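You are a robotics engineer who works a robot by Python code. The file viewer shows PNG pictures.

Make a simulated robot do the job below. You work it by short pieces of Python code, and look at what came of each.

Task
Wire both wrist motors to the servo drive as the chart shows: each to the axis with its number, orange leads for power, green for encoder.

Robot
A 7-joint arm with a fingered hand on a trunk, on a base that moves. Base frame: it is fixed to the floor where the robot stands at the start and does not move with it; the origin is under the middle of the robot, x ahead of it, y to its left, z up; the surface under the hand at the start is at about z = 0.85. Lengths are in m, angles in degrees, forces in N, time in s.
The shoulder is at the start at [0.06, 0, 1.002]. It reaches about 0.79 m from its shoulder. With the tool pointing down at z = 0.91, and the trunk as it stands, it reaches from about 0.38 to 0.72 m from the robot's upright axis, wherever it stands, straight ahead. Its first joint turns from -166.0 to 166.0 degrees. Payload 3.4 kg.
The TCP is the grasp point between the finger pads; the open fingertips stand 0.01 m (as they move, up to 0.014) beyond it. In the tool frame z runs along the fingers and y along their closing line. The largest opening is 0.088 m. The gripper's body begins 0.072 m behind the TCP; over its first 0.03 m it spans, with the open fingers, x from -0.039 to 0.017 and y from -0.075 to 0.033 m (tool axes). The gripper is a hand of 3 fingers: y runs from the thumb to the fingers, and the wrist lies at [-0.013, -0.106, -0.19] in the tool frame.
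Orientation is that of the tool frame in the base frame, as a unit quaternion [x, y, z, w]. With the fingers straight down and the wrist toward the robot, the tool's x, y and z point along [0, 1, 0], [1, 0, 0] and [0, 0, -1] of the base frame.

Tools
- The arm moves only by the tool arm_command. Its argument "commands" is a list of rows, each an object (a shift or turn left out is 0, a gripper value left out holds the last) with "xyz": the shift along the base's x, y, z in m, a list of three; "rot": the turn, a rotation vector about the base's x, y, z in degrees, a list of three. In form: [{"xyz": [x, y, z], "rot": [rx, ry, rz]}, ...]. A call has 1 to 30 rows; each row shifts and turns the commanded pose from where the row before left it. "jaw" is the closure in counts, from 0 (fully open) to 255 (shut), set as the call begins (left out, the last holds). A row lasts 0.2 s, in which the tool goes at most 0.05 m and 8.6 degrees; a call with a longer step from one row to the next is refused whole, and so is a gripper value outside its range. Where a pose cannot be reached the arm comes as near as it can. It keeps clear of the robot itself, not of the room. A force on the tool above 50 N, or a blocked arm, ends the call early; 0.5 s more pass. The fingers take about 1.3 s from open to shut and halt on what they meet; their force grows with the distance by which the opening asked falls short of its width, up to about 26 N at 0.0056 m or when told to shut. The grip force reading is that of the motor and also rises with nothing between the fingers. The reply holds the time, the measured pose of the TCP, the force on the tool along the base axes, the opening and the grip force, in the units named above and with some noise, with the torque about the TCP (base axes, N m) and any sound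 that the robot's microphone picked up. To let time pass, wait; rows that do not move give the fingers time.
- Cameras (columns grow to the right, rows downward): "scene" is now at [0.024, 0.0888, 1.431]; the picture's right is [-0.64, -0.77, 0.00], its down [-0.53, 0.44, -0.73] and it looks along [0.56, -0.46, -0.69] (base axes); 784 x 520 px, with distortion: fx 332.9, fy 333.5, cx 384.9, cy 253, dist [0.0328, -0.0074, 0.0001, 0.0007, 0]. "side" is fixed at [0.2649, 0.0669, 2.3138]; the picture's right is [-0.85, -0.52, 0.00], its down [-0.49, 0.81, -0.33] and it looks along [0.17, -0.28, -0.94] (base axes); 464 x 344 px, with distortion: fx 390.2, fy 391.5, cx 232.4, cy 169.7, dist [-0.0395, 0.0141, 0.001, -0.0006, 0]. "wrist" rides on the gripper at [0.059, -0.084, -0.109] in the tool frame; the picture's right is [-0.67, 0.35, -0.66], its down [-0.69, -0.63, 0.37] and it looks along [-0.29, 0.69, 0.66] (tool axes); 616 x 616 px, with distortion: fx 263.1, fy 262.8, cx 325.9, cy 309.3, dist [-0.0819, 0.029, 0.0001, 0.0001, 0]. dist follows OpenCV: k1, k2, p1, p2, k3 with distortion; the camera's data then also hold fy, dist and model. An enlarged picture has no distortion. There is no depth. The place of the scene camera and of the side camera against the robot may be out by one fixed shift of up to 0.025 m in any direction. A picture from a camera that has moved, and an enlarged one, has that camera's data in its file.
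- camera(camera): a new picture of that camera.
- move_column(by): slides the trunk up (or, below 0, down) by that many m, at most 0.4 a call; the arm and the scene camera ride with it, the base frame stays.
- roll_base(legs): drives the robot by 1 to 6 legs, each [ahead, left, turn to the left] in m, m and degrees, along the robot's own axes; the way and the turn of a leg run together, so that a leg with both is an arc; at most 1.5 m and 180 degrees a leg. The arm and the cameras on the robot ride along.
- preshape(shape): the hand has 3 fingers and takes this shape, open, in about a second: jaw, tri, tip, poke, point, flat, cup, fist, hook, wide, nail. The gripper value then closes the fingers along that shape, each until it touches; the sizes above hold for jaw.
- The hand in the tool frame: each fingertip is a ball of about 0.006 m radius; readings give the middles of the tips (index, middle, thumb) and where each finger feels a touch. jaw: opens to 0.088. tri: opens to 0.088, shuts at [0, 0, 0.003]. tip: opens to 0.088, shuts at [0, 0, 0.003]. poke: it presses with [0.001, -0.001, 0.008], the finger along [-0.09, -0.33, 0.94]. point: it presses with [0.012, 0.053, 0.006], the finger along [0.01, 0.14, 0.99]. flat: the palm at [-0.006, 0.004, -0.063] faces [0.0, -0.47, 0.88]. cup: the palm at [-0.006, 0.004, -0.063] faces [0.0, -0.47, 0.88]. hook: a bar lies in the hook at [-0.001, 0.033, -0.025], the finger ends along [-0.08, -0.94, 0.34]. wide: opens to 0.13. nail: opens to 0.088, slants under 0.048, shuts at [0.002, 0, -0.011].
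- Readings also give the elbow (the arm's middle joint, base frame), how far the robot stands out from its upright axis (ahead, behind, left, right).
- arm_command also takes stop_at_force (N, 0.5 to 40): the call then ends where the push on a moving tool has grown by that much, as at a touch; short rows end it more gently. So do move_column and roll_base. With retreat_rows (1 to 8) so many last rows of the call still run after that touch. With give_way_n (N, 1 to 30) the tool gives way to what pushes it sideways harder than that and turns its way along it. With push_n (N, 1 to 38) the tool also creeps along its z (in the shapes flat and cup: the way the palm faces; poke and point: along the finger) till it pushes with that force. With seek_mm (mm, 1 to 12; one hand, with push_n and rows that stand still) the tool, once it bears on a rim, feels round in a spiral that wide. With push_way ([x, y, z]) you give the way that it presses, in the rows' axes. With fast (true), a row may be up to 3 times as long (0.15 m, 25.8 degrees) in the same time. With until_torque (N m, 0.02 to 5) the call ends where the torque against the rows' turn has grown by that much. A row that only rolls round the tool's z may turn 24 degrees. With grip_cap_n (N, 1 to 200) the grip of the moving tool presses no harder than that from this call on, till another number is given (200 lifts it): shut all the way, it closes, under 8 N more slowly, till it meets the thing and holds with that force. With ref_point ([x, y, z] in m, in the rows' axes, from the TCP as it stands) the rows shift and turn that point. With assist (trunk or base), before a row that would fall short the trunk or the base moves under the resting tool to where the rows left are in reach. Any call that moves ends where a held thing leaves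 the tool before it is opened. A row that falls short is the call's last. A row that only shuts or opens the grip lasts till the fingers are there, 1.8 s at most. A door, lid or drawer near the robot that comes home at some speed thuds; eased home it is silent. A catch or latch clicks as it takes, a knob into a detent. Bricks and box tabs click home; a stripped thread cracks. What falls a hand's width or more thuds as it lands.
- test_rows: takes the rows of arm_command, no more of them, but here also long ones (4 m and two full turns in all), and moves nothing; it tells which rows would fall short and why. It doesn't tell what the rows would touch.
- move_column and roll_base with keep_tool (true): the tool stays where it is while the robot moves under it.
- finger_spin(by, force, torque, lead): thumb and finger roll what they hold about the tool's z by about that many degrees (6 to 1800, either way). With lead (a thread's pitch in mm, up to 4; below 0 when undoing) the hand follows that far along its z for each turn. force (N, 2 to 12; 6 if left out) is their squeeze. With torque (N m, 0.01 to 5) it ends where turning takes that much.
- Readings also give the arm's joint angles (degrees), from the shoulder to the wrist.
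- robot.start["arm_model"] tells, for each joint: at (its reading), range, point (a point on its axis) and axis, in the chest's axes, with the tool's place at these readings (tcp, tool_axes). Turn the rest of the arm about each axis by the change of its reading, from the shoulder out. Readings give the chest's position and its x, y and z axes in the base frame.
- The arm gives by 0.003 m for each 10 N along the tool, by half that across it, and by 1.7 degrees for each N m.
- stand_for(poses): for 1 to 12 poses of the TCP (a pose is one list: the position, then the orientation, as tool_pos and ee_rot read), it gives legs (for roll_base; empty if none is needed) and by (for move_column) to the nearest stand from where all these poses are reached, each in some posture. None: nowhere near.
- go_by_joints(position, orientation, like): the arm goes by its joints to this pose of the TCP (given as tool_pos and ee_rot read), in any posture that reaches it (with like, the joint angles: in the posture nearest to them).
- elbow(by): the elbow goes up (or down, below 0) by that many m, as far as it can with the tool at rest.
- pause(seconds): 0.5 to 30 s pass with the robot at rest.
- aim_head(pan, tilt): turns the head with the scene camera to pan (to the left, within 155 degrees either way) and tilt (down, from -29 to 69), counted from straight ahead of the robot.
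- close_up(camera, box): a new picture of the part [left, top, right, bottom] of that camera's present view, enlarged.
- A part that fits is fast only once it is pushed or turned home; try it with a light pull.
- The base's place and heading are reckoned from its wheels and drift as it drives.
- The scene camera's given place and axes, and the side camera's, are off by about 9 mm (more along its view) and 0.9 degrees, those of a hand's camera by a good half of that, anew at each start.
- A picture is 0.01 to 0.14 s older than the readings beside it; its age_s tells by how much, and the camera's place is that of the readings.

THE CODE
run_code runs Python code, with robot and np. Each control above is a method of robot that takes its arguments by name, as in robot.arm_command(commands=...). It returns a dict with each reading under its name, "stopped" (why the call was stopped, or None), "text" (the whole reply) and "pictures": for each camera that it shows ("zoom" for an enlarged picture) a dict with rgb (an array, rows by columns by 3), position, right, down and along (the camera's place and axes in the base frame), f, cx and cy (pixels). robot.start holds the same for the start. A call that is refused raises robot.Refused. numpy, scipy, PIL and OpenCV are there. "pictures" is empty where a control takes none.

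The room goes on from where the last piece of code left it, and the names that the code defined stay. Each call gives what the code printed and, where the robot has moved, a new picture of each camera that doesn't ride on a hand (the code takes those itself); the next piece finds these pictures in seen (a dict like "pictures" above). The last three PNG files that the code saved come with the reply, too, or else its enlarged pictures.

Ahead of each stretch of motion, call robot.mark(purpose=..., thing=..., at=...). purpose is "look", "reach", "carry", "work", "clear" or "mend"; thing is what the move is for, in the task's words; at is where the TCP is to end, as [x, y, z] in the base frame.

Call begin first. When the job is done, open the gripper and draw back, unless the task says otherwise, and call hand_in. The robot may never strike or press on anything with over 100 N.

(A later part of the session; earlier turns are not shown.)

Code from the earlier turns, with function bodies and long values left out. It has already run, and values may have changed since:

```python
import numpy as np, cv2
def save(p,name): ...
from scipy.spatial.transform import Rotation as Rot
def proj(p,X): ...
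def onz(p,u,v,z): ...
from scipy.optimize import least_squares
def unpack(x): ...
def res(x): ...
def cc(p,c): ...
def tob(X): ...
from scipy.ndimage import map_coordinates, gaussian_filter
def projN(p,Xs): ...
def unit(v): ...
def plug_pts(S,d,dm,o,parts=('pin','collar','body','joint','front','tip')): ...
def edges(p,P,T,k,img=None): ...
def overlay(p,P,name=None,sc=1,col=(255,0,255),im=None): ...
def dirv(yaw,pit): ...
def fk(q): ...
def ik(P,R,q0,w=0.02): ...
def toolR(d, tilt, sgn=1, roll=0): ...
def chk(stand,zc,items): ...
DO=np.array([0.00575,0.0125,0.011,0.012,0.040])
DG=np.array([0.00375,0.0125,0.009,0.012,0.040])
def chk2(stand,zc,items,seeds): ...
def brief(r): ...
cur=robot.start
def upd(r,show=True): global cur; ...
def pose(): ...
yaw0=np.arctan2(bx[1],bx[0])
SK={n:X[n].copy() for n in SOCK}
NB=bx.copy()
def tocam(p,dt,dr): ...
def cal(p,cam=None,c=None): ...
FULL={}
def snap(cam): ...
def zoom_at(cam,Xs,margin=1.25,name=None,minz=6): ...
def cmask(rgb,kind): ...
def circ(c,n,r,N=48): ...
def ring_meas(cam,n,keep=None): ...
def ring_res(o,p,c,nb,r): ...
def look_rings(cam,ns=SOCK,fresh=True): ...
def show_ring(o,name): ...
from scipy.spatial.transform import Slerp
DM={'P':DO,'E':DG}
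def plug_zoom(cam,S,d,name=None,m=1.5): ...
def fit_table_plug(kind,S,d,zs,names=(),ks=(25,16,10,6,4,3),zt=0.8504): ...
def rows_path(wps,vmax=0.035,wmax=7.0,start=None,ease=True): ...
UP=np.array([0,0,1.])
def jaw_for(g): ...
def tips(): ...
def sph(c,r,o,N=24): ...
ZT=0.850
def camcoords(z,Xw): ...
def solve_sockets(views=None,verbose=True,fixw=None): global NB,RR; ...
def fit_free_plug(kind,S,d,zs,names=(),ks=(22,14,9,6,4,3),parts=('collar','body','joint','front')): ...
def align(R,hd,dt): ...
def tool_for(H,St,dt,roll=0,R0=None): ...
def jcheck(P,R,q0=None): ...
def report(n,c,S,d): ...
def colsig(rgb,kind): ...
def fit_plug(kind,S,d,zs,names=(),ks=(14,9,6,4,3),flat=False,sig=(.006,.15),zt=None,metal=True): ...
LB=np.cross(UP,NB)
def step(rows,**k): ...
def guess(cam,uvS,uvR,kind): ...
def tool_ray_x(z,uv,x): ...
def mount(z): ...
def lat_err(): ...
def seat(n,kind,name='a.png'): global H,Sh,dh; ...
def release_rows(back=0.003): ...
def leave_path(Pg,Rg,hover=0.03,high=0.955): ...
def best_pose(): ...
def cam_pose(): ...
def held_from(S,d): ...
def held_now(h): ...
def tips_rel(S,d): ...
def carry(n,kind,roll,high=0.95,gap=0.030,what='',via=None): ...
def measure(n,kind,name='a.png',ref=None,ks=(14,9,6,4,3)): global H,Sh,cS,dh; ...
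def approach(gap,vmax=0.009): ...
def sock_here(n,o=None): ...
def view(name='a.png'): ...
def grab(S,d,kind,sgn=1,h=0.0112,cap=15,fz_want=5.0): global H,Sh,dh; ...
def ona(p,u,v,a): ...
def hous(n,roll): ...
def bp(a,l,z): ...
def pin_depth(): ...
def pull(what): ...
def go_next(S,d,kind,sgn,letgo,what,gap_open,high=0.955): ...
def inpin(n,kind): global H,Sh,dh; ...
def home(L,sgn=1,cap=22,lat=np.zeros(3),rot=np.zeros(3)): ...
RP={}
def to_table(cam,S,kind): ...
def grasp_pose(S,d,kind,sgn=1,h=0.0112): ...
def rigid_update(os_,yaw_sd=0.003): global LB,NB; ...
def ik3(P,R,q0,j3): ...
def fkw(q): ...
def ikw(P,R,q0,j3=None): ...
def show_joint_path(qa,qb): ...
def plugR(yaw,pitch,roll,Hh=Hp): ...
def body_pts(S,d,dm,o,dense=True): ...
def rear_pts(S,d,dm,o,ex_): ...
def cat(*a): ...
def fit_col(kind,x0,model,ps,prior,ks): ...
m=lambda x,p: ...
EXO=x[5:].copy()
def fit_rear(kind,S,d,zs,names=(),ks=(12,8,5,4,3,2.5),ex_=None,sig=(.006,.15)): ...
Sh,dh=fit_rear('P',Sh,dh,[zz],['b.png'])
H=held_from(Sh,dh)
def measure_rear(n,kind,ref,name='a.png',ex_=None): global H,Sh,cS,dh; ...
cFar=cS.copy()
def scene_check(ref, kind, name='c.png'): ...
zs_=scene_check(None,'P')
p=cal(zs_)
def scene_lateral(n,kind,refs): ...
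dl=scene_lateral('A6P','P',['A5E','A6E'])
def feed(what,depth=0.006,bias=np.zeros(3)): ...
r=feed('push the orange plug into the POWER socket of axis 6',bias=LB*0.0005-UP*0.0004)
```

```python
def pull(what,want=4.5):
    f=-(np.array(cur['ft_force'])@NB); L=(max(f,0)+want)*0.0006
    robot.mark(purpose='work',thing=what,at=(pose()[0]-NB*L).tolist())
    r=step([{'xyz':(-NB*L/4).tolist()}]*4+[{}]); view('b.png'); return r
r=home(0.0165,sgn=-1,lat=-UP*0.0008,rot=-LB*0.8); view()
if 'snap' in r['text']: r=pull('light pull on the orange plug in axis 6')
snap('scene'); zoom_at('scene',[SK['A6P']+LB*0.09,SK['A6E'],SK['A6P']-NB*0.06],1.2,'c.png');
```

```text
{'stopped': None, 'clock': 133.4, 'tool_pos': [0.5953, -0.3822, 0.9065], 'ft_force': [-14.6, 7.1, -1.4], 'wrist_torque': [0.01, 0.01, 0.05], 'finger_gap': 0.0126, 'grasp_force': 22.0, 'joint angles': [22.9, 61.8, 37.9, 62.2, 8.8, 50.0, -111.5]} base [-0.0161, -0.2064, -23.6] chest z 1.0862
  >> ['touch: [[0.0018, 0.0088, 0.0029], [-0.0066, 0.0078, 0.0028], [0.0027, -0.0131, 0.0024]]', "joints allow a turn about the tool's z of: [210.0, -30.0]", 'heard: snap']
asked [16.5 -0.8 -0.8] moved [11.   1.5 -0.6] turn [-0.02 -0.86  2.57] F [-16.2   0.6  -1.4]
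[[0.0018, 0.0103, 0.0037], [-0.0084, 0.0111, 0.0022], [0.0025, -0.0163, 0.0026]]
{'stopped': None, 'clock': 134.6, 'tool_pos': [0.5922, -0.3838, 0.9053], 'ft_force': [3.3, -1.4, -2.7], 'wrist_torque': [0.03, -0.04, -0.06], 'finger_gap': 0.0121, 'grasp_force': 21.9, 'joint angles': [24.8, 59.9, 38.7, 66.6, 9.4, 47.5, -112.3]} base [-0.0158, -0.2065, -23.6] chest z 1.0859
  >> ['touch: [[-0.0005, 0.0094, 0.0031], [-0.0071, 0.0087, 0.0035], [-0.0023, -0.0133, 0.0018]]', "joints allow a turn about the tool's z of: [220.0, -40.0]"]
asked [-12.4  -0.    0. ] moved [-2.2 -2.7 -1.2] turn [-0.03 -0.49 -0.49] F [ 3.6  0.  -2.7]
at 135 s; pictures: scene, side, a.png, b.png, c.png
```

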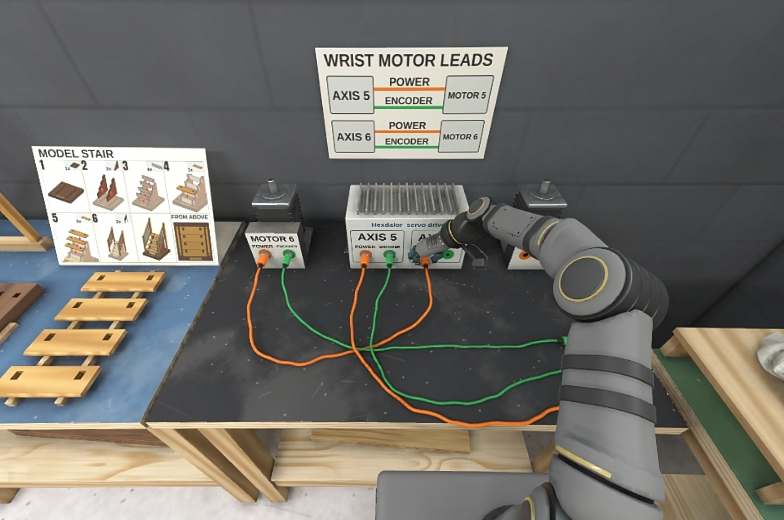

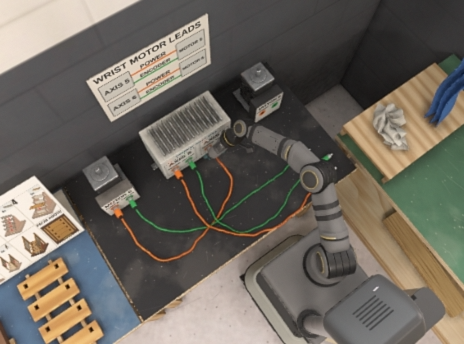

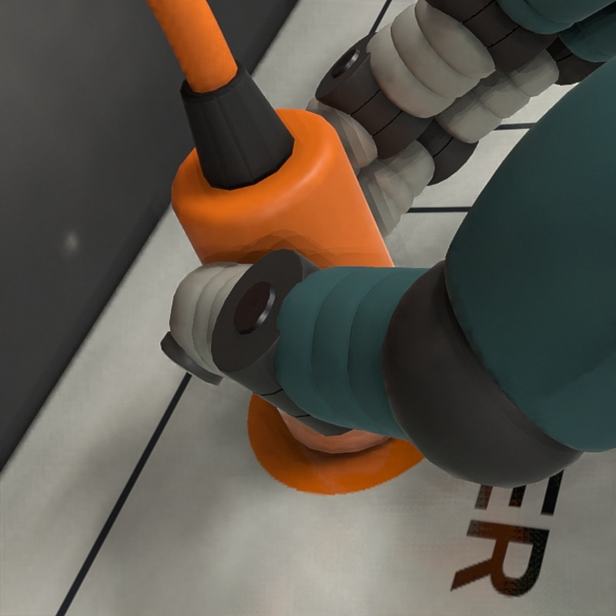

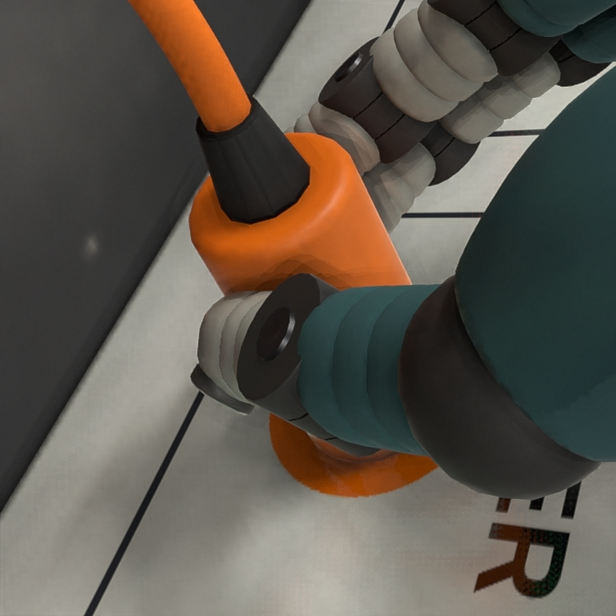

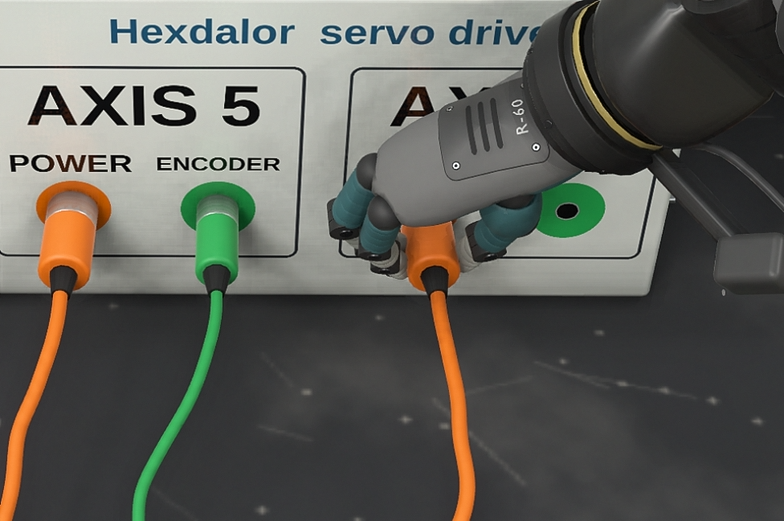

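```python
snap('wrist'); S,d=held_now(H)
S,d=fit_rear('P',S-d*0.002,d,[plug_zoom('wrist',S,d,m=1.1)],['a.png'],ks=(25,18,12,8,5,4,3,2.5))
c=sock_here('A6E')+SK['A6P']-SK['A6E']; report('A6P',c,S,d)
snap('scene'); snap('side')
zoom_at('side',[RP['R3'][0]+LB*0.15,RP['R1'][0],RP['R2'][0]-LB*0.05,SK['M5E']],1.2,'b.png')
zoom_at('scene',[RP['R3'][0]+LB*0.15,RP['R1'][0],RP['R2'][0]-LB*0.05,SK['M5E']],1.2,'c.png');
```

```text
plug bench [ 0.7276 -0.1125  0.9046] yaw 2.8 pitch -1.3 inl [8, 28, 0, 10, 10, 19]
socket here - map [ 0.3  0.4 -0.2] cov 0.94 rms 0.36
pin tip - hole (ahead,left,up) mm [13.5  1.9 -1.6] yaw 2.6 pitch -1.3
at 135 s; pictures: a.png, b.png, c.png
```

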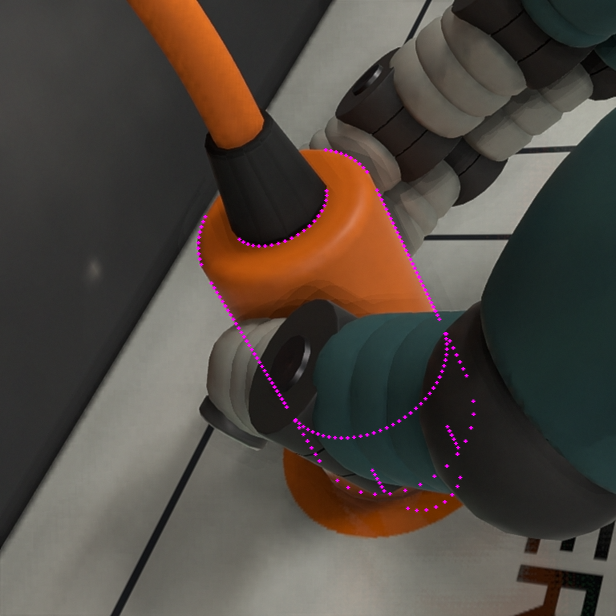

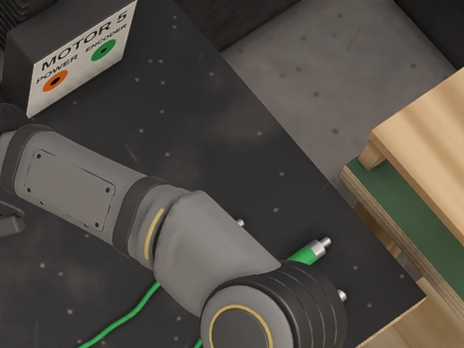

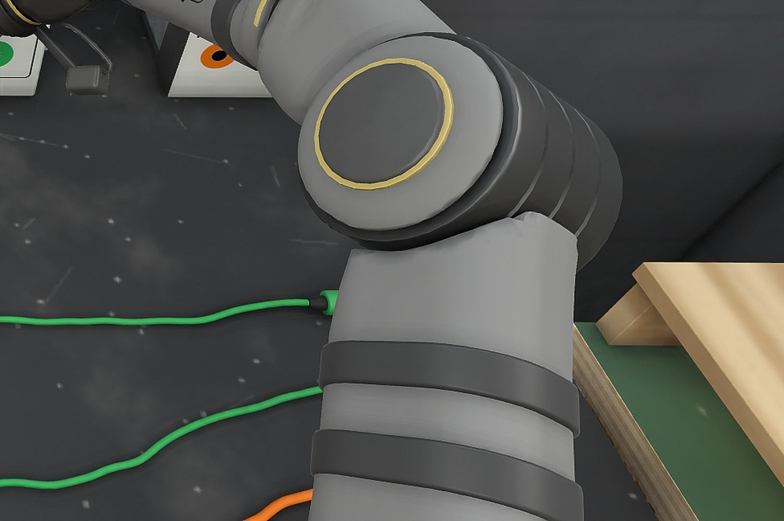

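```python
def ring_part(n,c0,name=None,ks=(22,14,8,5,3,2.5)):
    z=zoom_at('wrist',circ(c0,NB,0.019)[0],1.1); p=cal(z); img=z['rgb'].astype(float); cs=colsig(z['rgb'],n[-1]); c=np.array(c0,float)
    for k in ks:
        P,T=circ(c,NB,0.016,120); uv,nn,w=edges(p,P,T,k,cs); ce=proj(p,c); sg=np.sign(((uv-ce)*nn).sum(1))[:,None]
        def samp(q): return np.stack([map_coordinates(img[...,i],[q[:,1],q[:,0]],order=1,mode='nearest') for i in range(3)],-1)
        o_=samp(uv+nn*sg*4); i_=samp(uv-nn*sg*4)
        ok=(o_.min(1)>85)&(np.ptp(o_,axis=1)<0.22*o_.max(1))&cmask(i_.astype(np.uint8)[None],n[-1])[0]
        rr=lambda x:np.r_[((projN(p,circ(x,NB,0.016,120)[0])-uv)*nn).sum(1)*ok,(x-c0)/0.01]
        s=least_squares(rr,c,loss='cauchy',f_scale=max(0.4,k/6),x_scale=1e-3); c=s.x
    good=ok&(np.abs(s.fun[:120])<0.8)
    if name: overlay(p,circ(c,NB,0.016,120)[0][good],name)
    print('part ring',n,'- map',(tob(c-SK[n])*1000).round(1),'points',int(good.sum()),'rms',s.fun[:120][good].std().round(2)); return c,int(good.sum())
ring_part('A6P',SK['A6P'],'a.png'); ring_part('A6E',SK['A6E'])
p=cal(zoom_at('scene',[RP['R3'][0]+LB*0.15,RP['R1'][0],RP['R2'][0]-LB*0.05,SK['M5E']],1.2))
rear=onz(p,327,302,0.859); bt=onz(p,310,302,0.859); print(tob(rear),tob(bt))
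d3=dirv(yaw0+np.radians(-89),0); S3=rear+d3*0.040
Pg,Rg=grasp_pose(S3,d3,'E',-1)
rows=release_rows(0.002)+leave_path(Pg,Rg,high=0.95)
Hq=(Rg.T@(S3-Pg),Rg.T@d3); Pt,Rt=tool_for(Hq,SK['A6E']-NB*0.031,NB,0)
t=robot.test_rows(commands=rows+[{'xyz':[0,0,-0.031]}]); print(len(rows),t['text'])
sl=Slerp([0,1],Rot.from_matrix([Rg,Rt]))
r2=rows_path([(Pg+UP*0.022,sl(0.03).as_matrix()),(bp(0.56,-0.33,0.93),sl(0.4).as_matrix()),(Pt,Rt)],start=(Pg,Rg),vmax=0.09,wmax=25) if False else None
def long_rows(wps,start):
    out=[];P,R=start
    for p_,R_ in wps: out.append({'xyz':(p_-P).tolist(),'rot':np.degrees(Rot.from_matrix(R_@R.T).as_rotvec()).tolist()}); P,R=p_,R_
    return out
t=robot.test_rows(commands=rows+[{'xyz':[0,0,-0.03]}]+long_rows([(Pg+UP*0.022,Rg),(bp(0.56,-0.33,0.93),sl(0.4).as_matrix()),(Pt,Rt),(Pt+NB*0.043,Rt)],(Pg,Rg))); print(t['text'])
```

```text
part ring A6P - map [ 1.4  0.8 -0.8] points 25 rms 0.35
part ring A6E - map [-0.1  0.3  0.1] points 112 rms 0.35
[ 0.5074 -0.4011  0.859 ] [ 0.5073 -0.3883  0.859 ]
17 every row is in reach
fingertips at the last pose, as now bent (base frame): [[0.306, -0.583, 0.858], [0.304, -0.591, 0.861], [0.28, -0.575, 0.86]]
every row is in reach
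fingertips at the last pose, as now bent (base frame): [[0.58, -0.434, 0.906], [0.588, -0.436, 0.909], [0.571, -0.46, 0.908]]
at 135 s; pictures: scene, side, a.png
```

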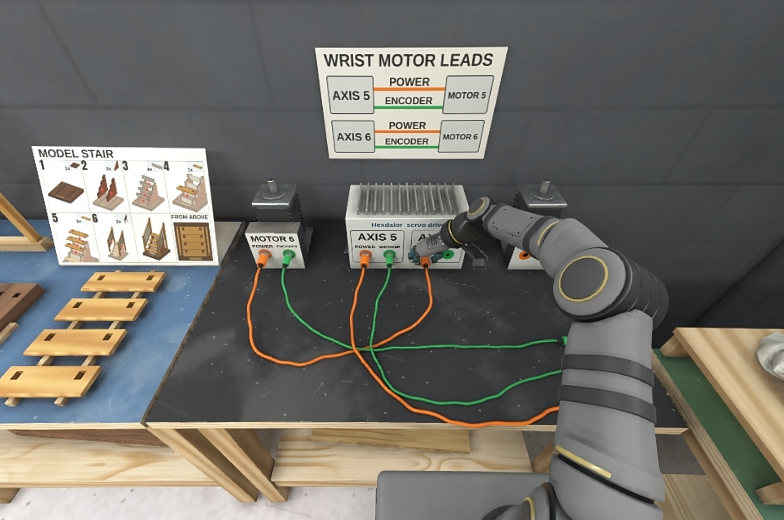

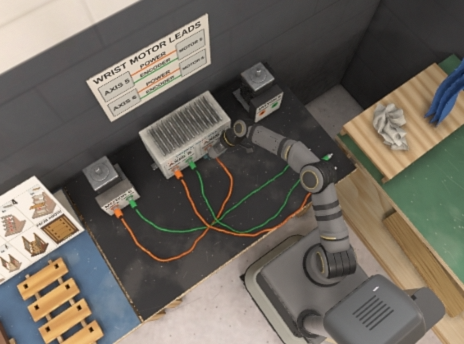

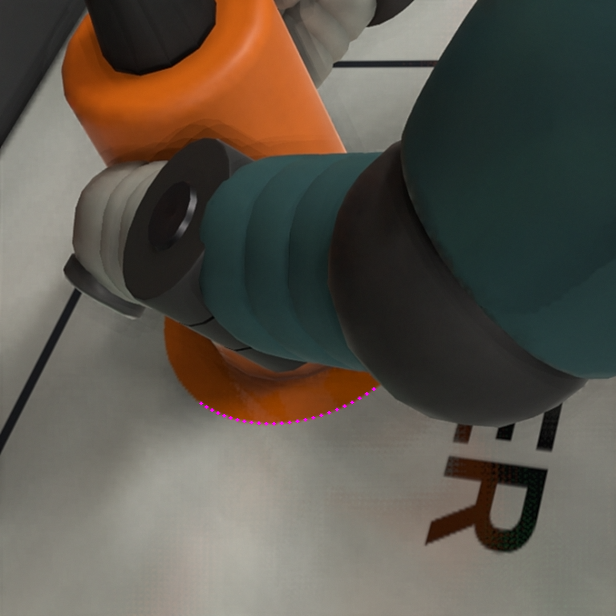

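```python
if go_next(S3,d3,'E',-1,'let go of the orange plug in axis 6',"free plug of motor 6's green encoder lead",0.035,high=0.95):
    w=snap('wrist'); save(w,'b.png')
    S3,d3=fit_plug('E',S3,d3,[plug_zoom('wrist',S3,d3)],['a.png'],flat=True,zt=ZT,ks=(30,20,12,8,5,3))
    snap('scene'); zoom_at('scene',[SK['A6P']+LB*0.09,SK['A6E'],SK['A6P']-NB*0.06],1.2,'c.png');
```

```text
17
every row is in reach
fingertips at the last pose, as now bent (base frame): [[0.306, -0.583, 0.857], [0.304, -0.591, 0.86], [0.28, -0.575, 0.859]]
{'stopped': None, 'clock': 135.6, 'tool_pos': [0.5927, -0.382, 0.9062], 'ft_force': [0.1, 0.4, 0.3], 'wrist_torque': [0.03, 0.01, 0.0], 'finger_gap': 0.0289, 'grasp_force': 0.1, 'joint angles': [24.5, 60.1, 38.6, 66.0, 9.2, 47.9, -112.2]} base [-0.0161, -0.2064, -23.6] chest z 1.085
  >> ["joints allow a turn about the tool's z of: [220.0, -40.0]"]
asked [2. 0. 0.] moved [-0.3  1.8  0.9] turn [0.04 0.13 0.24] F [-0.1  0.4  0.3]
{'stopped': None, 'clock': 139.2, 'tool_pos': [0.2965, -0.5784, 0.8928], 'ft_force': [0.8, 0.6, 0.2], 'wrist_torque': [0.02, -0.02, -0.02], 'finger_gap': 0.0328, 'grasp_force': 0.1, 'joint angles': [76.8, 28.0, 46.6, 127.3, 44.4, -9.9, -94.5]} base [-0.0161, -0.2064, -23.6] chest z 1.0854
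  >> ["joints allow a turn about the tool's z of: [360.0, -190.0]"]
asked [-191.9 -298.2  -14.1] moved [-192.3 -298.9  -13.4] turn [  2.73   2.11 -91.92] F [0.5 0.9 0.2]
plug bench [ 0.5062 -0.4384  0.8586] yaw -89.8 pitch 0.0 inl 30 30 36 in tool [-16.4   1.5  41.1] [-0.953 -0.018  0.302]
at 139 s; pictures: scene, side, b.png, a.png, c.png
```

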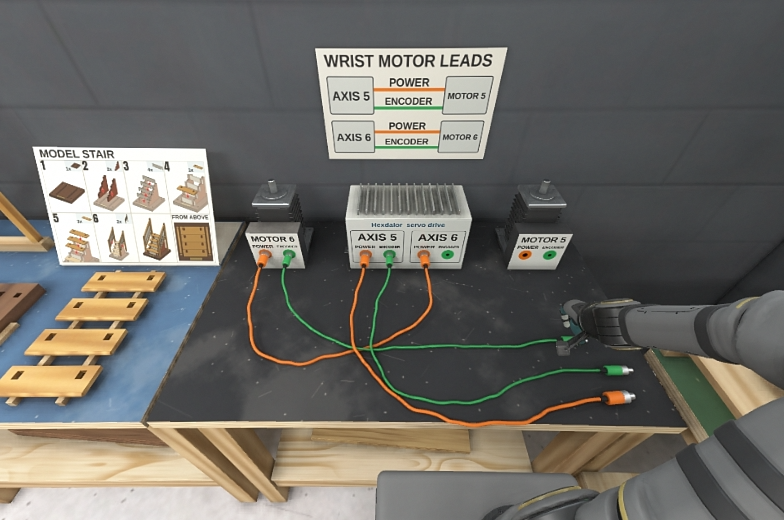

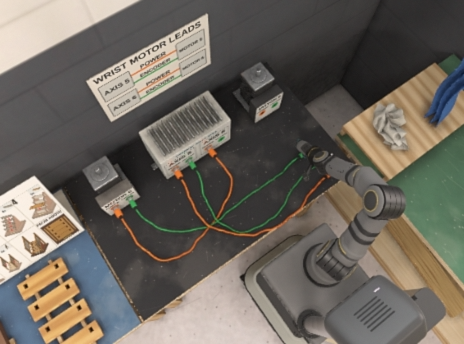

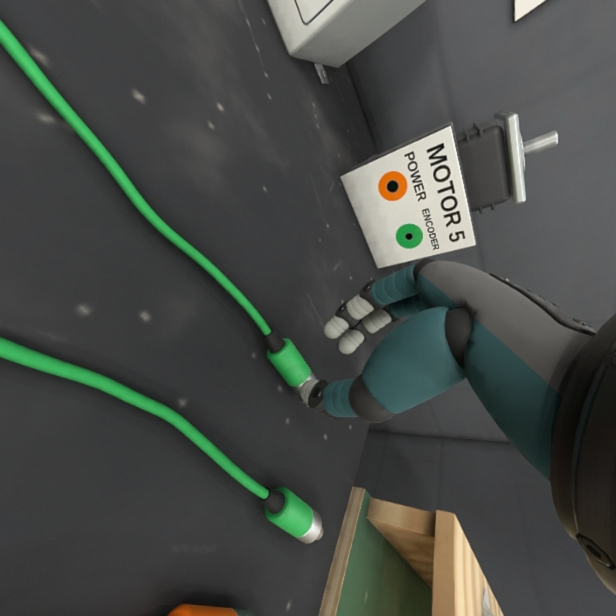

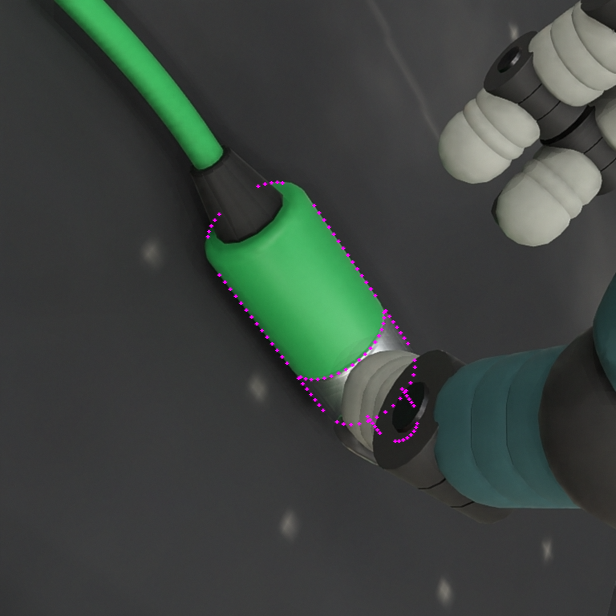

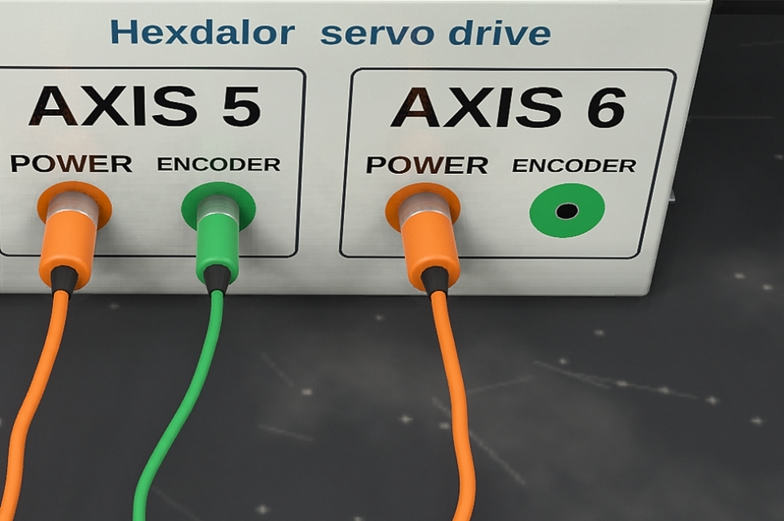

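```python
p=cal(plug_zoom('wrist',S3,d3)); x0=np.r_[S3,np.arctan2(d3[1],d3[0]),0,0.0023,0.0055,0.040]
m=lambda x,p: cat(body_pts(x[:3],dirv(x[3],x[4]),DG,p['position']),rear_pts(x[:3],dirv(x[3],x[4]),DG,p['position'],x[5:]))
x,s,E=fit_col('E',x0,m,[p],lambda x:(x-x0)/np.array([.001,.001,.001,.02,.002,.003,.003,.003]),(8,5,4,3,2.5)); EXG=x[5:].copy()
print(EXG*1000,(x[:3]-S3)*1000,np.median(np.abs(s.fun))); overlay(p,m(x,p)[0],'b.png')
EX={'P':EXO,'E':EXG}
for n in ('M5P','M5E'): sock_here(n)
S,d=guess('wrist',(313,532),(277,502),'E'); RP['R2']=fit_plug('E',S,d,[plug_zoom('wrist',S,d)],flat=True,zt=ZT,ks=(30,20,12,8,5,3))
def grab(S,d,kind,sgn=1,h=0.0112,cap=15,fz_want=5.0):
    global H,Sh,dh
    d=unit([d[0],d[1],0]); Pg,Rg=grasp_pose(S,d,kind,sgn,h)
    r=step(rows_path([(Pg,Rg)],vmax=0.014,start=best_pose())); print('tip heights',((tips()[:,2]-ZT)*1000).round(1))
    fz=r['ft_force'][2]; touch=r.get('touch') and any(t is not None for t in r['touch'])
    dz=float(np.clip((fz_want-fz)*0.0005,0,0.002)) if touch else 0.0028
    r=step([{'xyz':[0,0,-dz]}]+[{}]*8,jaw=255,grip_cap_n=cap); print(r['fingertips'],'tip heights',((tips()[:,2]-ZT)*1000).round(1))
    snap('wrist'); z=plug_zoom('wrist',S,d,m=1.1)
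    Sh,dh=fit_plug(kind,S,d,[z],['a.png']) if sgn>0 else fit_rear(kind,S,d,[z],['a.png'],ex_=EX[kind],ks=(22,14,9,6,4,3,2.5))
    tips_rel(Sh,dh); H=held_from(Sh,dh)
grab(S3,d3,'E',sgn=-1,h=0.0110,cap=15,fz_want=5.5)
```

```text
[ 2.2297  5.7928 39.9514] [ 0.0218  0.0073 -0.0183] 0.092969291026686
socket here - map [-1.4  0.7 -0.6] cov 1.0 rms 0.17
socket here - map [-1.7  0.8 -0.6] cov 1.0 rms 0.17
plug bench [ 0.4402 -0.4983  0.8584] yaw -88.6 pitch 0.0 inl 30 30 36 in tool [-72.2 -65.9  58.7] [-0.953  0.003  0.302]
{'stopped': None, 'clock': 140.6, 'tool_pos': [0.2985, -0.5783, 0.8612], 'ft_force': [-0.4, -0.1, 1.2], 'wrist_torque': [-0.03, -0.06, -0.05], 'finger_gap': 0.0331, 'grasp_force': 0.1, 'joint angles': [76.0, 36.5, 46.9, 126.5, 40.8, -17.8, -94.4]} base [-0.0161, -0.2064, -23.6] chest z 1.0861
  >> ['touch: [[0.0077, 0.0233, 0.0095], -, -]', "joints allow a turn about the tool's z of: [340.0, -190.0]"]
asked [  2.5   1.4 -32. ] moved [  1.8   0.9 -31.6] turn [-0.62  0.34 -1.25] F [-0.3 -0.3  1.2]
tip heights [ 6.4 11.3  8.7]
{'stopped': None, 'clock': 142.9, 'tool_pos': [0.2997, -0.5784, 0.8613], 'ft_force': [2.6, -0.3, 6.4], 'wrist_torque': [-0.01, -0.07, 0.0], 'finger_gap': 0.0141, 'grasp_force': 15.0, 'joint angles': [76.4, 36.8, 47.3, 126.5, 40.2, -18.1, -94.0]} base [-0.0161, -0.2064, -23.6] chest z 1.0861
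  >> ['mean force: [2.91, -1.44, 7.86]', 'touch: [[0.0061, 0.0082, 0.0066], [-0.009, 0.0059, 0.0041], [-0.0002, -0.0117, 0.0015]]', "joints allow a turn about the tool's z of: [330.0, -190.0]"]
asked [ 0.  0. -2.] moved [1.1 0.4 0.1] turn [ 0.07 -0.31  0.05] F [2.5 0.8 6.4]
[[0.0047, 0.0087, 0.0032], [-0.0096, 0.0102, 0.0029], [0.0002, -0.016, 0.0017]] tip heights [ 6.8 11.6  9.6]
plug bench [ 0.5044 -0.4387  0.8593] yaw -90.7 pitch -0.2 inl [6, 25, 0, 10, 10, 19]
in hand [-27.4  -2.3  13. ] [-0.948 -0.015  0.317] tips (along, across, inward) [[-33.7, 10.5, -0.8], [-20.3, 12.2, 4.0], [-29.5, -14.1, 2.0]]
at 143 s; pictures: scene, side, b.png, a.png
```

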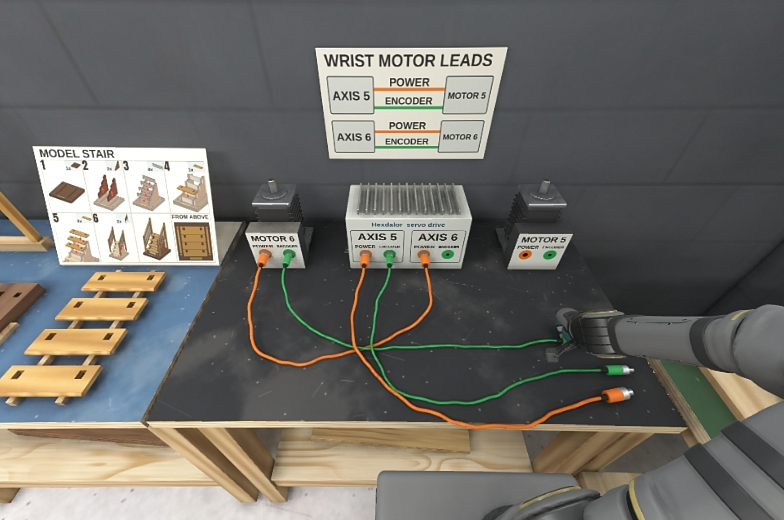

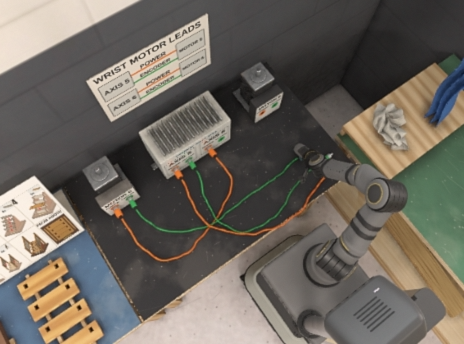

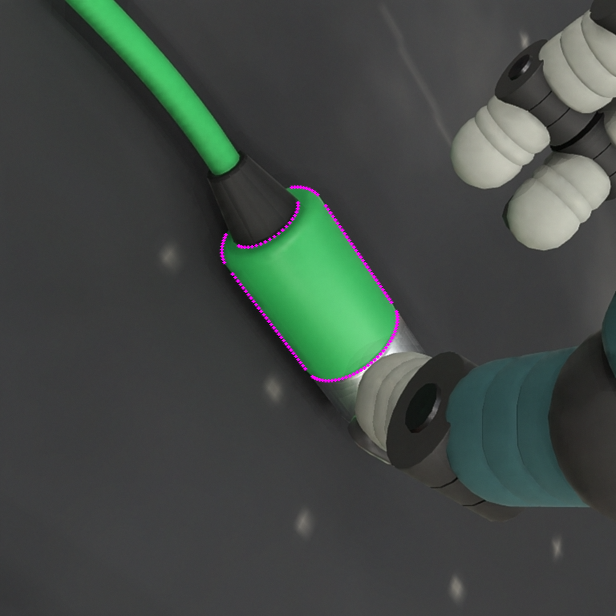

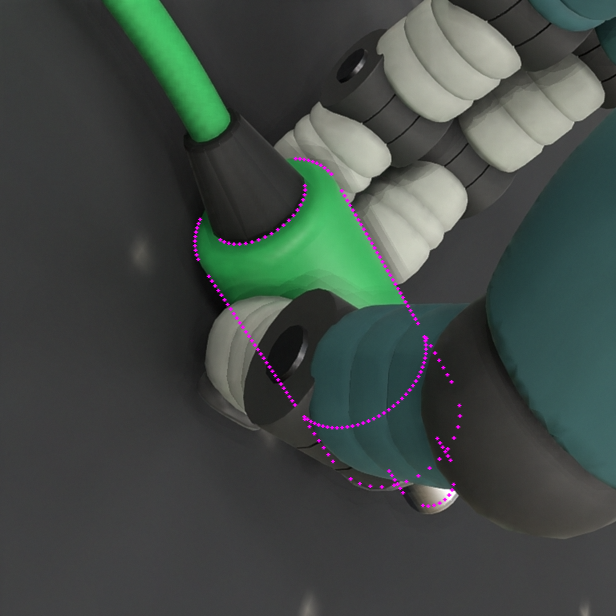

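```python
def ring_part(n,c0,name=None,ks=(22,14,8,5,3,2.5)):
    z=zoom_at('wrist',circ(c0,NB,0.019)[0],1.1); p=cal(z); img=z['rgb'].astype(float); cs=colsig(z['rgb'],n[-1]); c=np.array(c0,float)
    for k in ks:
        P,T=circ(c,NB,0.016,120); uv,nn,w=edges(p,P,T,k,cs); ce=proj(p,c); sg=np.sign(((uv-ce)*nn).sum(1))[:,None]
        def samp(q): return np.stack([map_coordinates(img[...,i],[q[:,1],q[:,0]],order=1,mode='nearest') for i in range(3)],-1)
        o_=samp(uv+nn*sg*4); i_=samp(uv-nn*sg*4); ci=samp(uv-nn*sg*4)
        inside=(ci[:,0]>1.5*ci[:,1])&(ci[:,0]>60) if n[-1]=='P' else (ci[:,1]>1.35*ci[:,2])&(ci[:,1]>1.5*ci[:,0])&(ci[:,1]>40)
        ok=(o_.min(1)>75)&(np.ptp(o_,axis=1)<0.25*o_.max(1))&inside
        rr=lambda x:np.r_[((projN(p,circ(x,NB,0.016,120)[0])-uv)*nn).sum(1)*ok,(x-c0)/0.01]
        s=least_squares(rr,c,loss='cauchy',f_scale=max(0.4,k/6),x_scale=1e-3); c=s.x
    good=ok&(np.abs(s.fun[:120])<0.8)
    if name: overlay(p,circ(c,NB,0.016,120)[0][good],name)
    print('part ring',n,'- map',(tob(c-SK[n])*1000).round(1),'points',int(good.sum()),'rms',s.fun[:120][good].std().round(2)); return c,int(good.sum())
def measure_rear(n,kind,ref=(),name='a.png',bias=0.0016,c0=None):
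    global H,Sh,dh,cS,Hraw
    snap('wrist'); Sh,dh=held_now(H)
    Sh,dh=fit_rear(kind,Sh,dh,[plug_zoom('wrist',Sh,dh,m=1.1)],[name],ex_=EX[kind],ks=(18,12,8,5,4,3,2.5))
    Sh=Sh-unit(Sh-cal(FULL['wrist'])['position'])*bias; H=held_from(Sh,dh)
    c,k=ring_part(n,SK[n] if c0 is None else c0,'b.png'); cs=[(c,(k/120)**4)]
    for m_ in ref:
        o=ring_meas('wrist',m_)
        if o is not None and o['cov']>0.6: cs.append((sock_here(m_,o)+SK[n]-SK[m_],0.15*o['cov']**4))
    cS=np.average([c for c,w in cs],0,[w for c,w in cs]); report(n,cS,Sh,dh); tips_rel(Sh,dh)
ok=carry('A6E','E',0,what='green encoder plug to the ENCODER socket of axis 6',via=[(bp(0.57,-0.365,0.935),0.35),(bp(0.64,-0.24,0.935),0.85)],gap=0.033)
if ok:
    measure_rear('A6E','E'); snap('scene'); dl=scene_lateral('A6E','E',['A6P','A5E']); print('scene says plug is further left by',round(dl*1000,2))
```

```text
home posture (array([  10.,   56.,    0.,   61.,   46.,   62., -129.]), np.float64(0.0))
14 rows
every row is in reach
fingertips at the last pose, as now bent (base frame): [[0.579, -0.434, 0.903], [0.59, -0.438, 0.907], [0.572, -0.458, 0.905]]
{'stopped': None, 'clock': 149.9, 'tool_pos': [0.5365, -0.4241, 0.9071], 'ft_force': [0.2, -0.2, -0.3], 'wrist_torque': [0.05, -0.02, 0.02], 'finger_gap': 0.0107, 'grasp_force': 10.7, 'joint angles': [34.6, 54.9, 39.1, 75.7, 11.3, 49.1, -116.0]} base [-0.0161, -0.2064, -23.6] chest z 1.0873
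  >> ['touch: [[0.0067, 0.0058, 0.003], [-0.0105, 0.0058, 0.0037], [-0.0005, -0.0118, 0.0028]]', "joints allow a turn about the tool's z of: [360.0, -90.0]"]
asked [156.3 234.8  48.5] moved [154.8 236.5  45.8] turn [-0.78  0.54 91.28] F [ 0.3 -0.1 -0.3]
[[0.0064, 0.0088, 0.0031], [-0.0096, 0.0102, 0.0029], [0.0002, -0.016, 0.0017]]
plug bench [ 0.6924 -0.1734  0.902 ] yaw 3.5 pitch -1.3 inl [7, 27, 0, 7, 10, 18]
part ring A6E - map [-1.2  0.2 -0.3] points 89 rms 0.21
pin tip - hole (ahead,left,up) mm [-21.5   2.3  -3.2] yaw 3.4 pitch -1.3
in hand [-26.4  -1.5  13.2] [-0.941  0.039  0.336] tips (along, across, inward) [[-33.9, 11.6, -1.5], [-18.9, 12.5, 4.0], [-29.5, -13.4, 1.9]]
scene: plug left by 0.13 yaw -0.5 inl 35
  ring A6P left by [1.39 1.69] inl 63
  ring A5E left by [1.3  1.77] inl 62
scene says plug is further left by -1.21
at 150 s; pictures: scene, side, a.png, b.png, c.png
```

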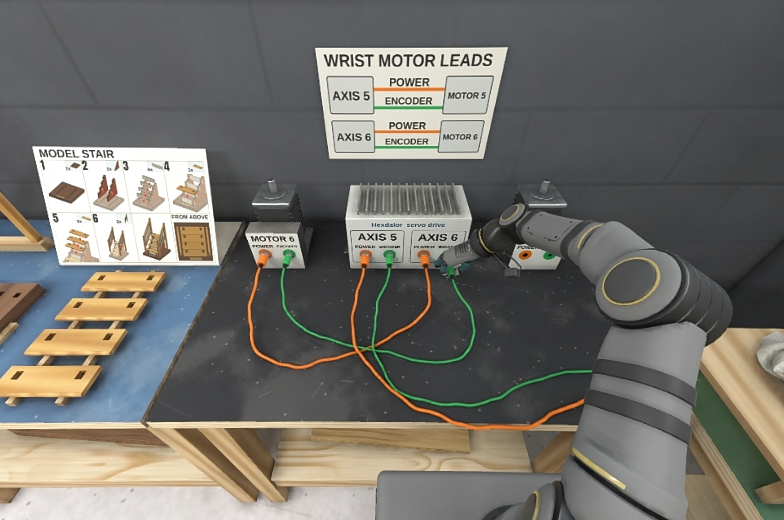

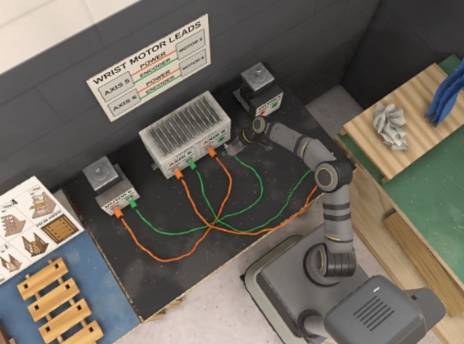

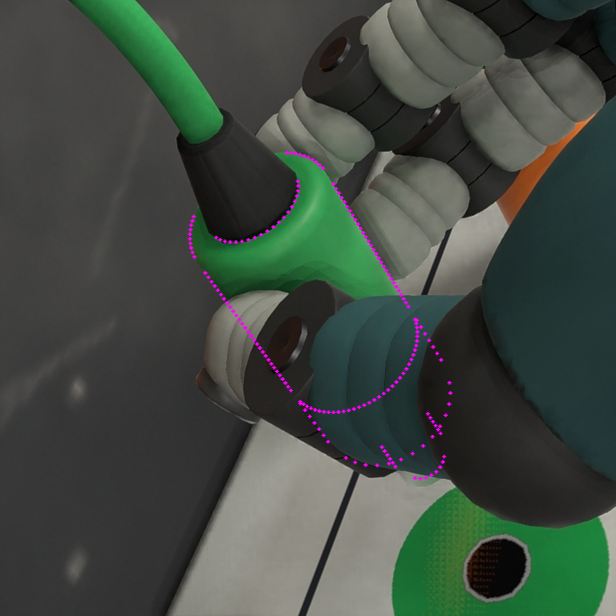

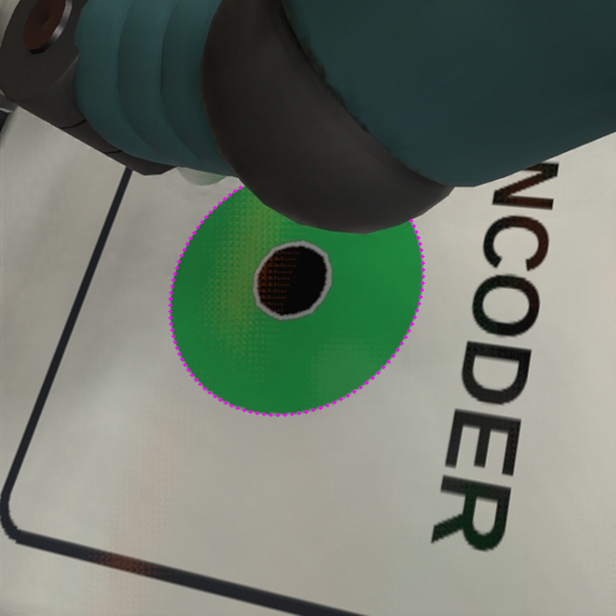

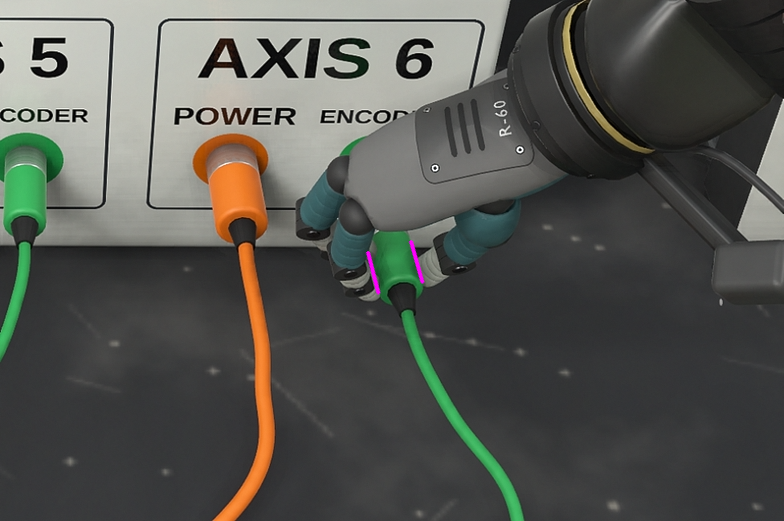

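```python
def scene_aligned(n,refs):
    offs=[]
    for r_ in refs:
        z=zoom_at('scene',circ(SK[r_],NB,0.02)[0]); p=cal(z); c0=SK[r_]+cS-SK[n]
        x2,s2,_=fit_col(r_[-1],[0,0],lambda x,p:circ(c0+LB*x[0]+UP*x[1],NB,0.016,64),[p],lambda x:x/0.02,(9,6,4,3,2.5)); k=int(((np.abs(s2.fun[:64])<0.6)&(_[0][2]>0.5)).sum())
        print('  scene ring',r_,(x2*1000).round(2),'inl',k)
        if k>25: offs.append(x2)
    if not offs: return None
    o=np.mean(offs,0); z=zoom_at('scene',[Sh-dh*0.055,Sh+dh*0.01],1.1); p=cal(z); p['position']=p['position']-LB*o[0]-UP*o[1]; return p
def two_view(n,kind,refs,name='c.png'):
    snap('scene'); ps=scene_aligned(n,refs)
    if ps is None: print('no scene ring'); return None
    pw=cal(plug_zoom('wrist',Sh,dh,m=1.1)); pw['i']=0; ps['i']=1; dm=DM[kind]
    def m(x,p):
        d_=dm.copy(); d_[2]+=x[5+p['i']]; S,d=x[:3],dirv(x[3],x[4]); e=EX[kind].copy(); e[2]+=x[5+p['i']]; e[1]-=x[5+p['i']]*0.5
        b=body_pts(S,d,d_,p['position']); return cat((b[0][:60],b[1][:60]),rear_pts(S,d,d_,p['position'],e))
    x0=np.r_[Sh,np.arctan2(dh[1],dh[0]),np.arcsin(dh[2]),0,0]
    x,s,E=fit_col(kind,x0,m,[pw,ps],lambda x:(x-x0)/np.array([.006,.006,.006,.03,.02,.0004,.0004]),(6,4,3,2.5,2.5))
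    S,d=x[:3],dirv(x[3],x[4]); overlay(ps,m(x,ps)[0],name); g=np.abs(s.fun[:200])<0.6; g&=np.r_[E[0][2],E[1][2]]>0.5
    print('two views: shift',(tob(S-Sh)*1000).round(1),'edge offs',(x[5:]*1000).round(2),'inl',int(g[:100].sum()),int(g[100:160].sum()),int(g[160:].sum())); report(n,cS,S,d); return S,d
tv=two_view('A6E','E',['A6P'])
```

```text
scene ring A6P [1.39 1.69] inl 49
two views: shift [-0.2 -0.4  0.5] edge offs [-0.12  0.01] inl 58 28 14
pin tip - hole (ahead,left,up) mm [-21.7   1.9  -2.6] yaw 3.3 pitch -1.1
at 150 s; pictures: c.png
```

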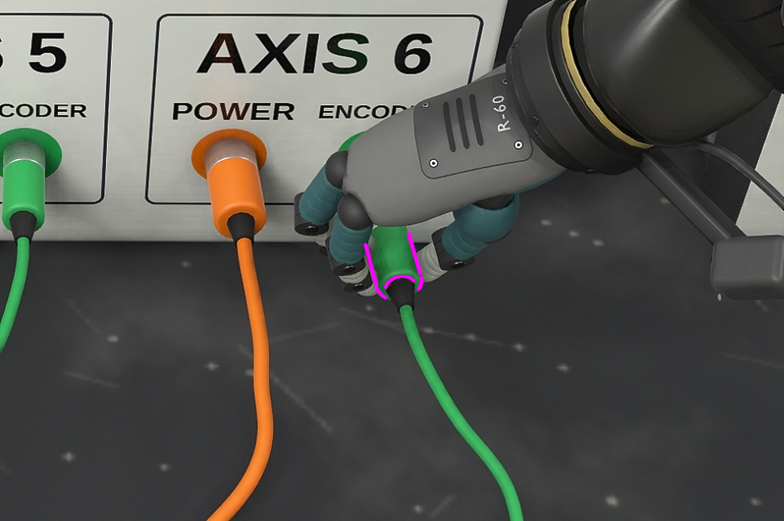

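```python
Sh,dh=tv; H=held_from(Sh,dh); cFar=cS.copy()
r=approach(0.004); measure_rear('A6E','E',bias=0.0022,c0=cFar); print('vs far reading',(tob(cS-cFar)*1000).round(1))
tv=two_view('A6E','E',['A6P'])
```

```text
{'stopped': None, 'clock': 150.8, 'tool_pos': [0.5532, -0.4322, 0.9088], 'ft_force': [0.7, -0.4, -0.3], 'wrist_torque': [0.0, -0.03, 0.01], 'finger_gap': 0.0106, 'grasp_force': 10.7, 'joint angles': [32.9, 56.1, 38.3, 72.9, 11.5, 46.9, -113.9]} base [-0.016, -0.2064, -23.6] chest z 1.0873
  >> ['touch: [[0.0058, 0.0061, 0.0035], [-0.0097, 0.0063, 0.0039], [-0.0004, -0.0118, 0.0033]]', "joints allow a turn about the tool's z of: [230.0, -50.0]"]
asked [17.7  0.5  1.9] moved [18.5 -0.7  1.7] turn [ 0.14 -1.41 -3.34] F [ 0.8 -0.1 -0.3]
plug bench [ 0.7102 -0.1751  0.9045] yaw 0.1 pitch -0.7 inl [7, 26, 0, 9, 10, 18]
part ring A6E - map [-1.7 -0.4  1. ] points 55 rms 0.2
pin tip - hole (ahead,left,up) mm [-3.7  0.3 -1.6] yaw 0.0 pitch -0.7
in hand [-25.9  -1.7  13.6] [-0.937  0.037  0.349] tips (along, across, inward) [[-33.5, 11.7, -1.4], [-18.5, 12.5, 4.3], [-29.1, -13.3, 2.0]]
vs far reading [-0.5 -0.6  1.3]
  scene ring A6P [2.08 0.81] inl 48
two views: shift [-0.3 -0.7  0.8] edge offs [-0.21 -0.08] inl 63 29 28
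pin tip - hole (ahead,left,up) mm [-4.  -0.5 -0.7] yaw -0.4 pitch -0.1
at 151 s; pictures: scene, side, a.png, b.png, c.png
```

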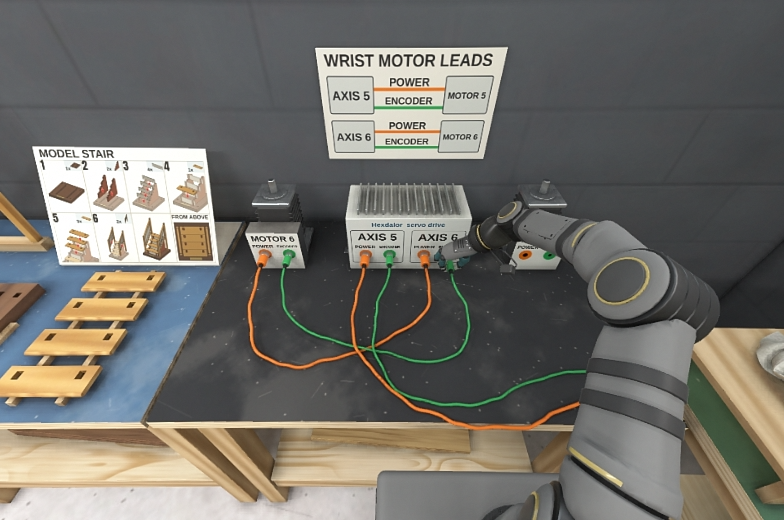

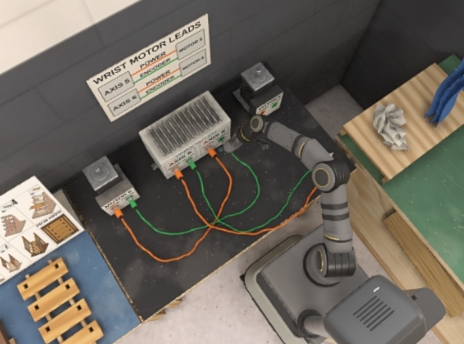

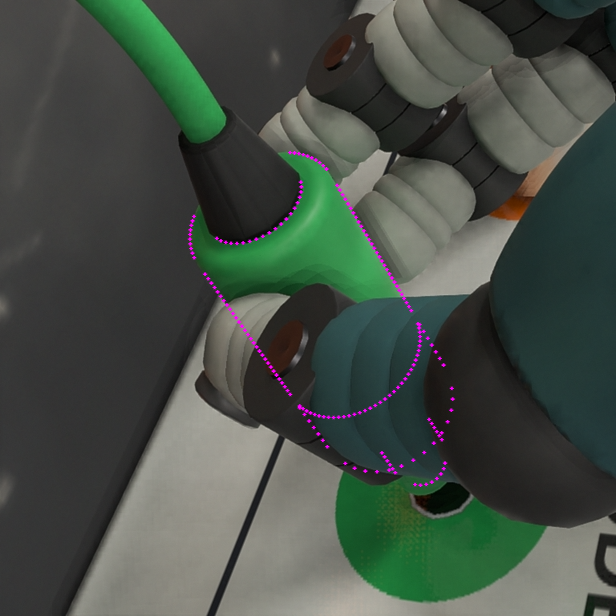

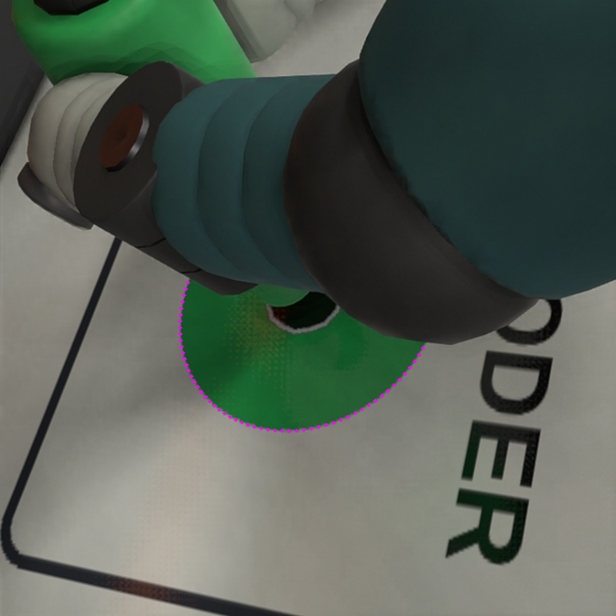

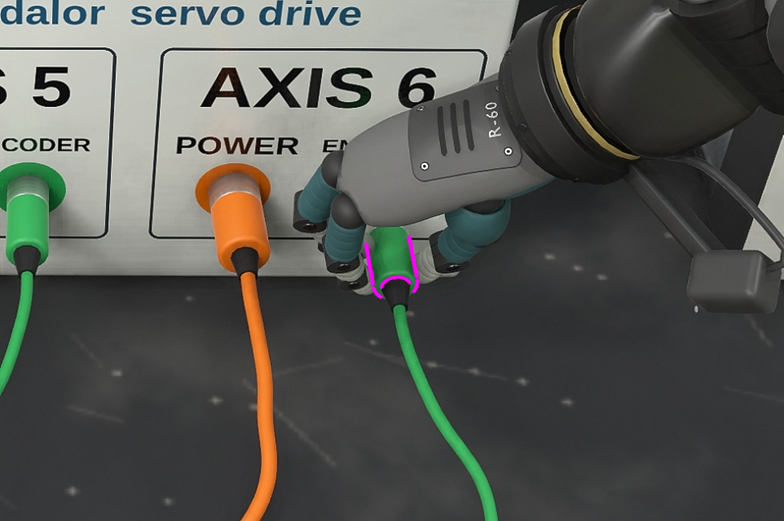

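```python
Sh,dh=tv; H=held_from(Sh,dh)
r=feed('push the green plug into the ENCODER socket of axis 6',bias=-UP*0.0002); print(r['fingertips'])
measure_rear('A6E','E',bias=0.003,c0=cS)
```

```text
{'stopped': "stopped in row 6: the force on the tool changed by as much as was asked; the commanded pose now lies on the row's line, as far along as the tool got", 'clock': 153.0, 'tool_pos': [0.5612, -0.4344, 0.9091], 'ft_force': [-1.0, 2.3, -0.2], 'wrist_torque': [0.03, 0.04, 0.06], 'finger_gap': 0.0111, 'grasp_force': 14.5, 'joint angles': [31.4, 57.7, 37.8, 69.3, 10.9, 48.4, -113.3]} base [-0.0161, -0.2064, -23.6] chest z 1.0873
  >> ['touch: [[0.0047, 0.0059, 0.0031], [-0.0101, 0.005, 0.0045], [0.0009, -0.0111, 0.0016]]', "joints allow a turn about the tool's z of: [230.0, -40.0]", "stopped in row 6: the force on the tool changed by as much as was asked; the commanded pose now lies on the row's line, as far along as the tool got"]
asked [10.   0.5  0.5] moved [8.2 1.2 0.3] turn [-0.02 -0.    0.11] F [-1.8  1.7 -0.2]
[[0.0046, 0.0091, 0.0043], [-0.0096, 0.0102, 0.0029], [0.001, -0.0152, 0.0016]]
plug bench [ 0.7171 -0.1741  0.9036] yaw 0.9 pitch -1.2 inl [7, 27, 0, 9, 10, 17]
part ring A6E - map [-2.7 -0.4 -0.2] points 49 rms 0.2
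pin tip - hole (ahead,left,up) mm [ 3.6  1.  -1.1] yaw 0.8 pitch -1.2
in hand [-24.9  -1.4  13.1] [-0.933  0.049  0.357] tips (along, across, inward) [[-30.1, 12.0, -2.3], [-17.3, 12.4, 4.1], [-28.9, -12.4, 1.5]]
at 153 s; pictures: scene, side, a.png, b.png
```

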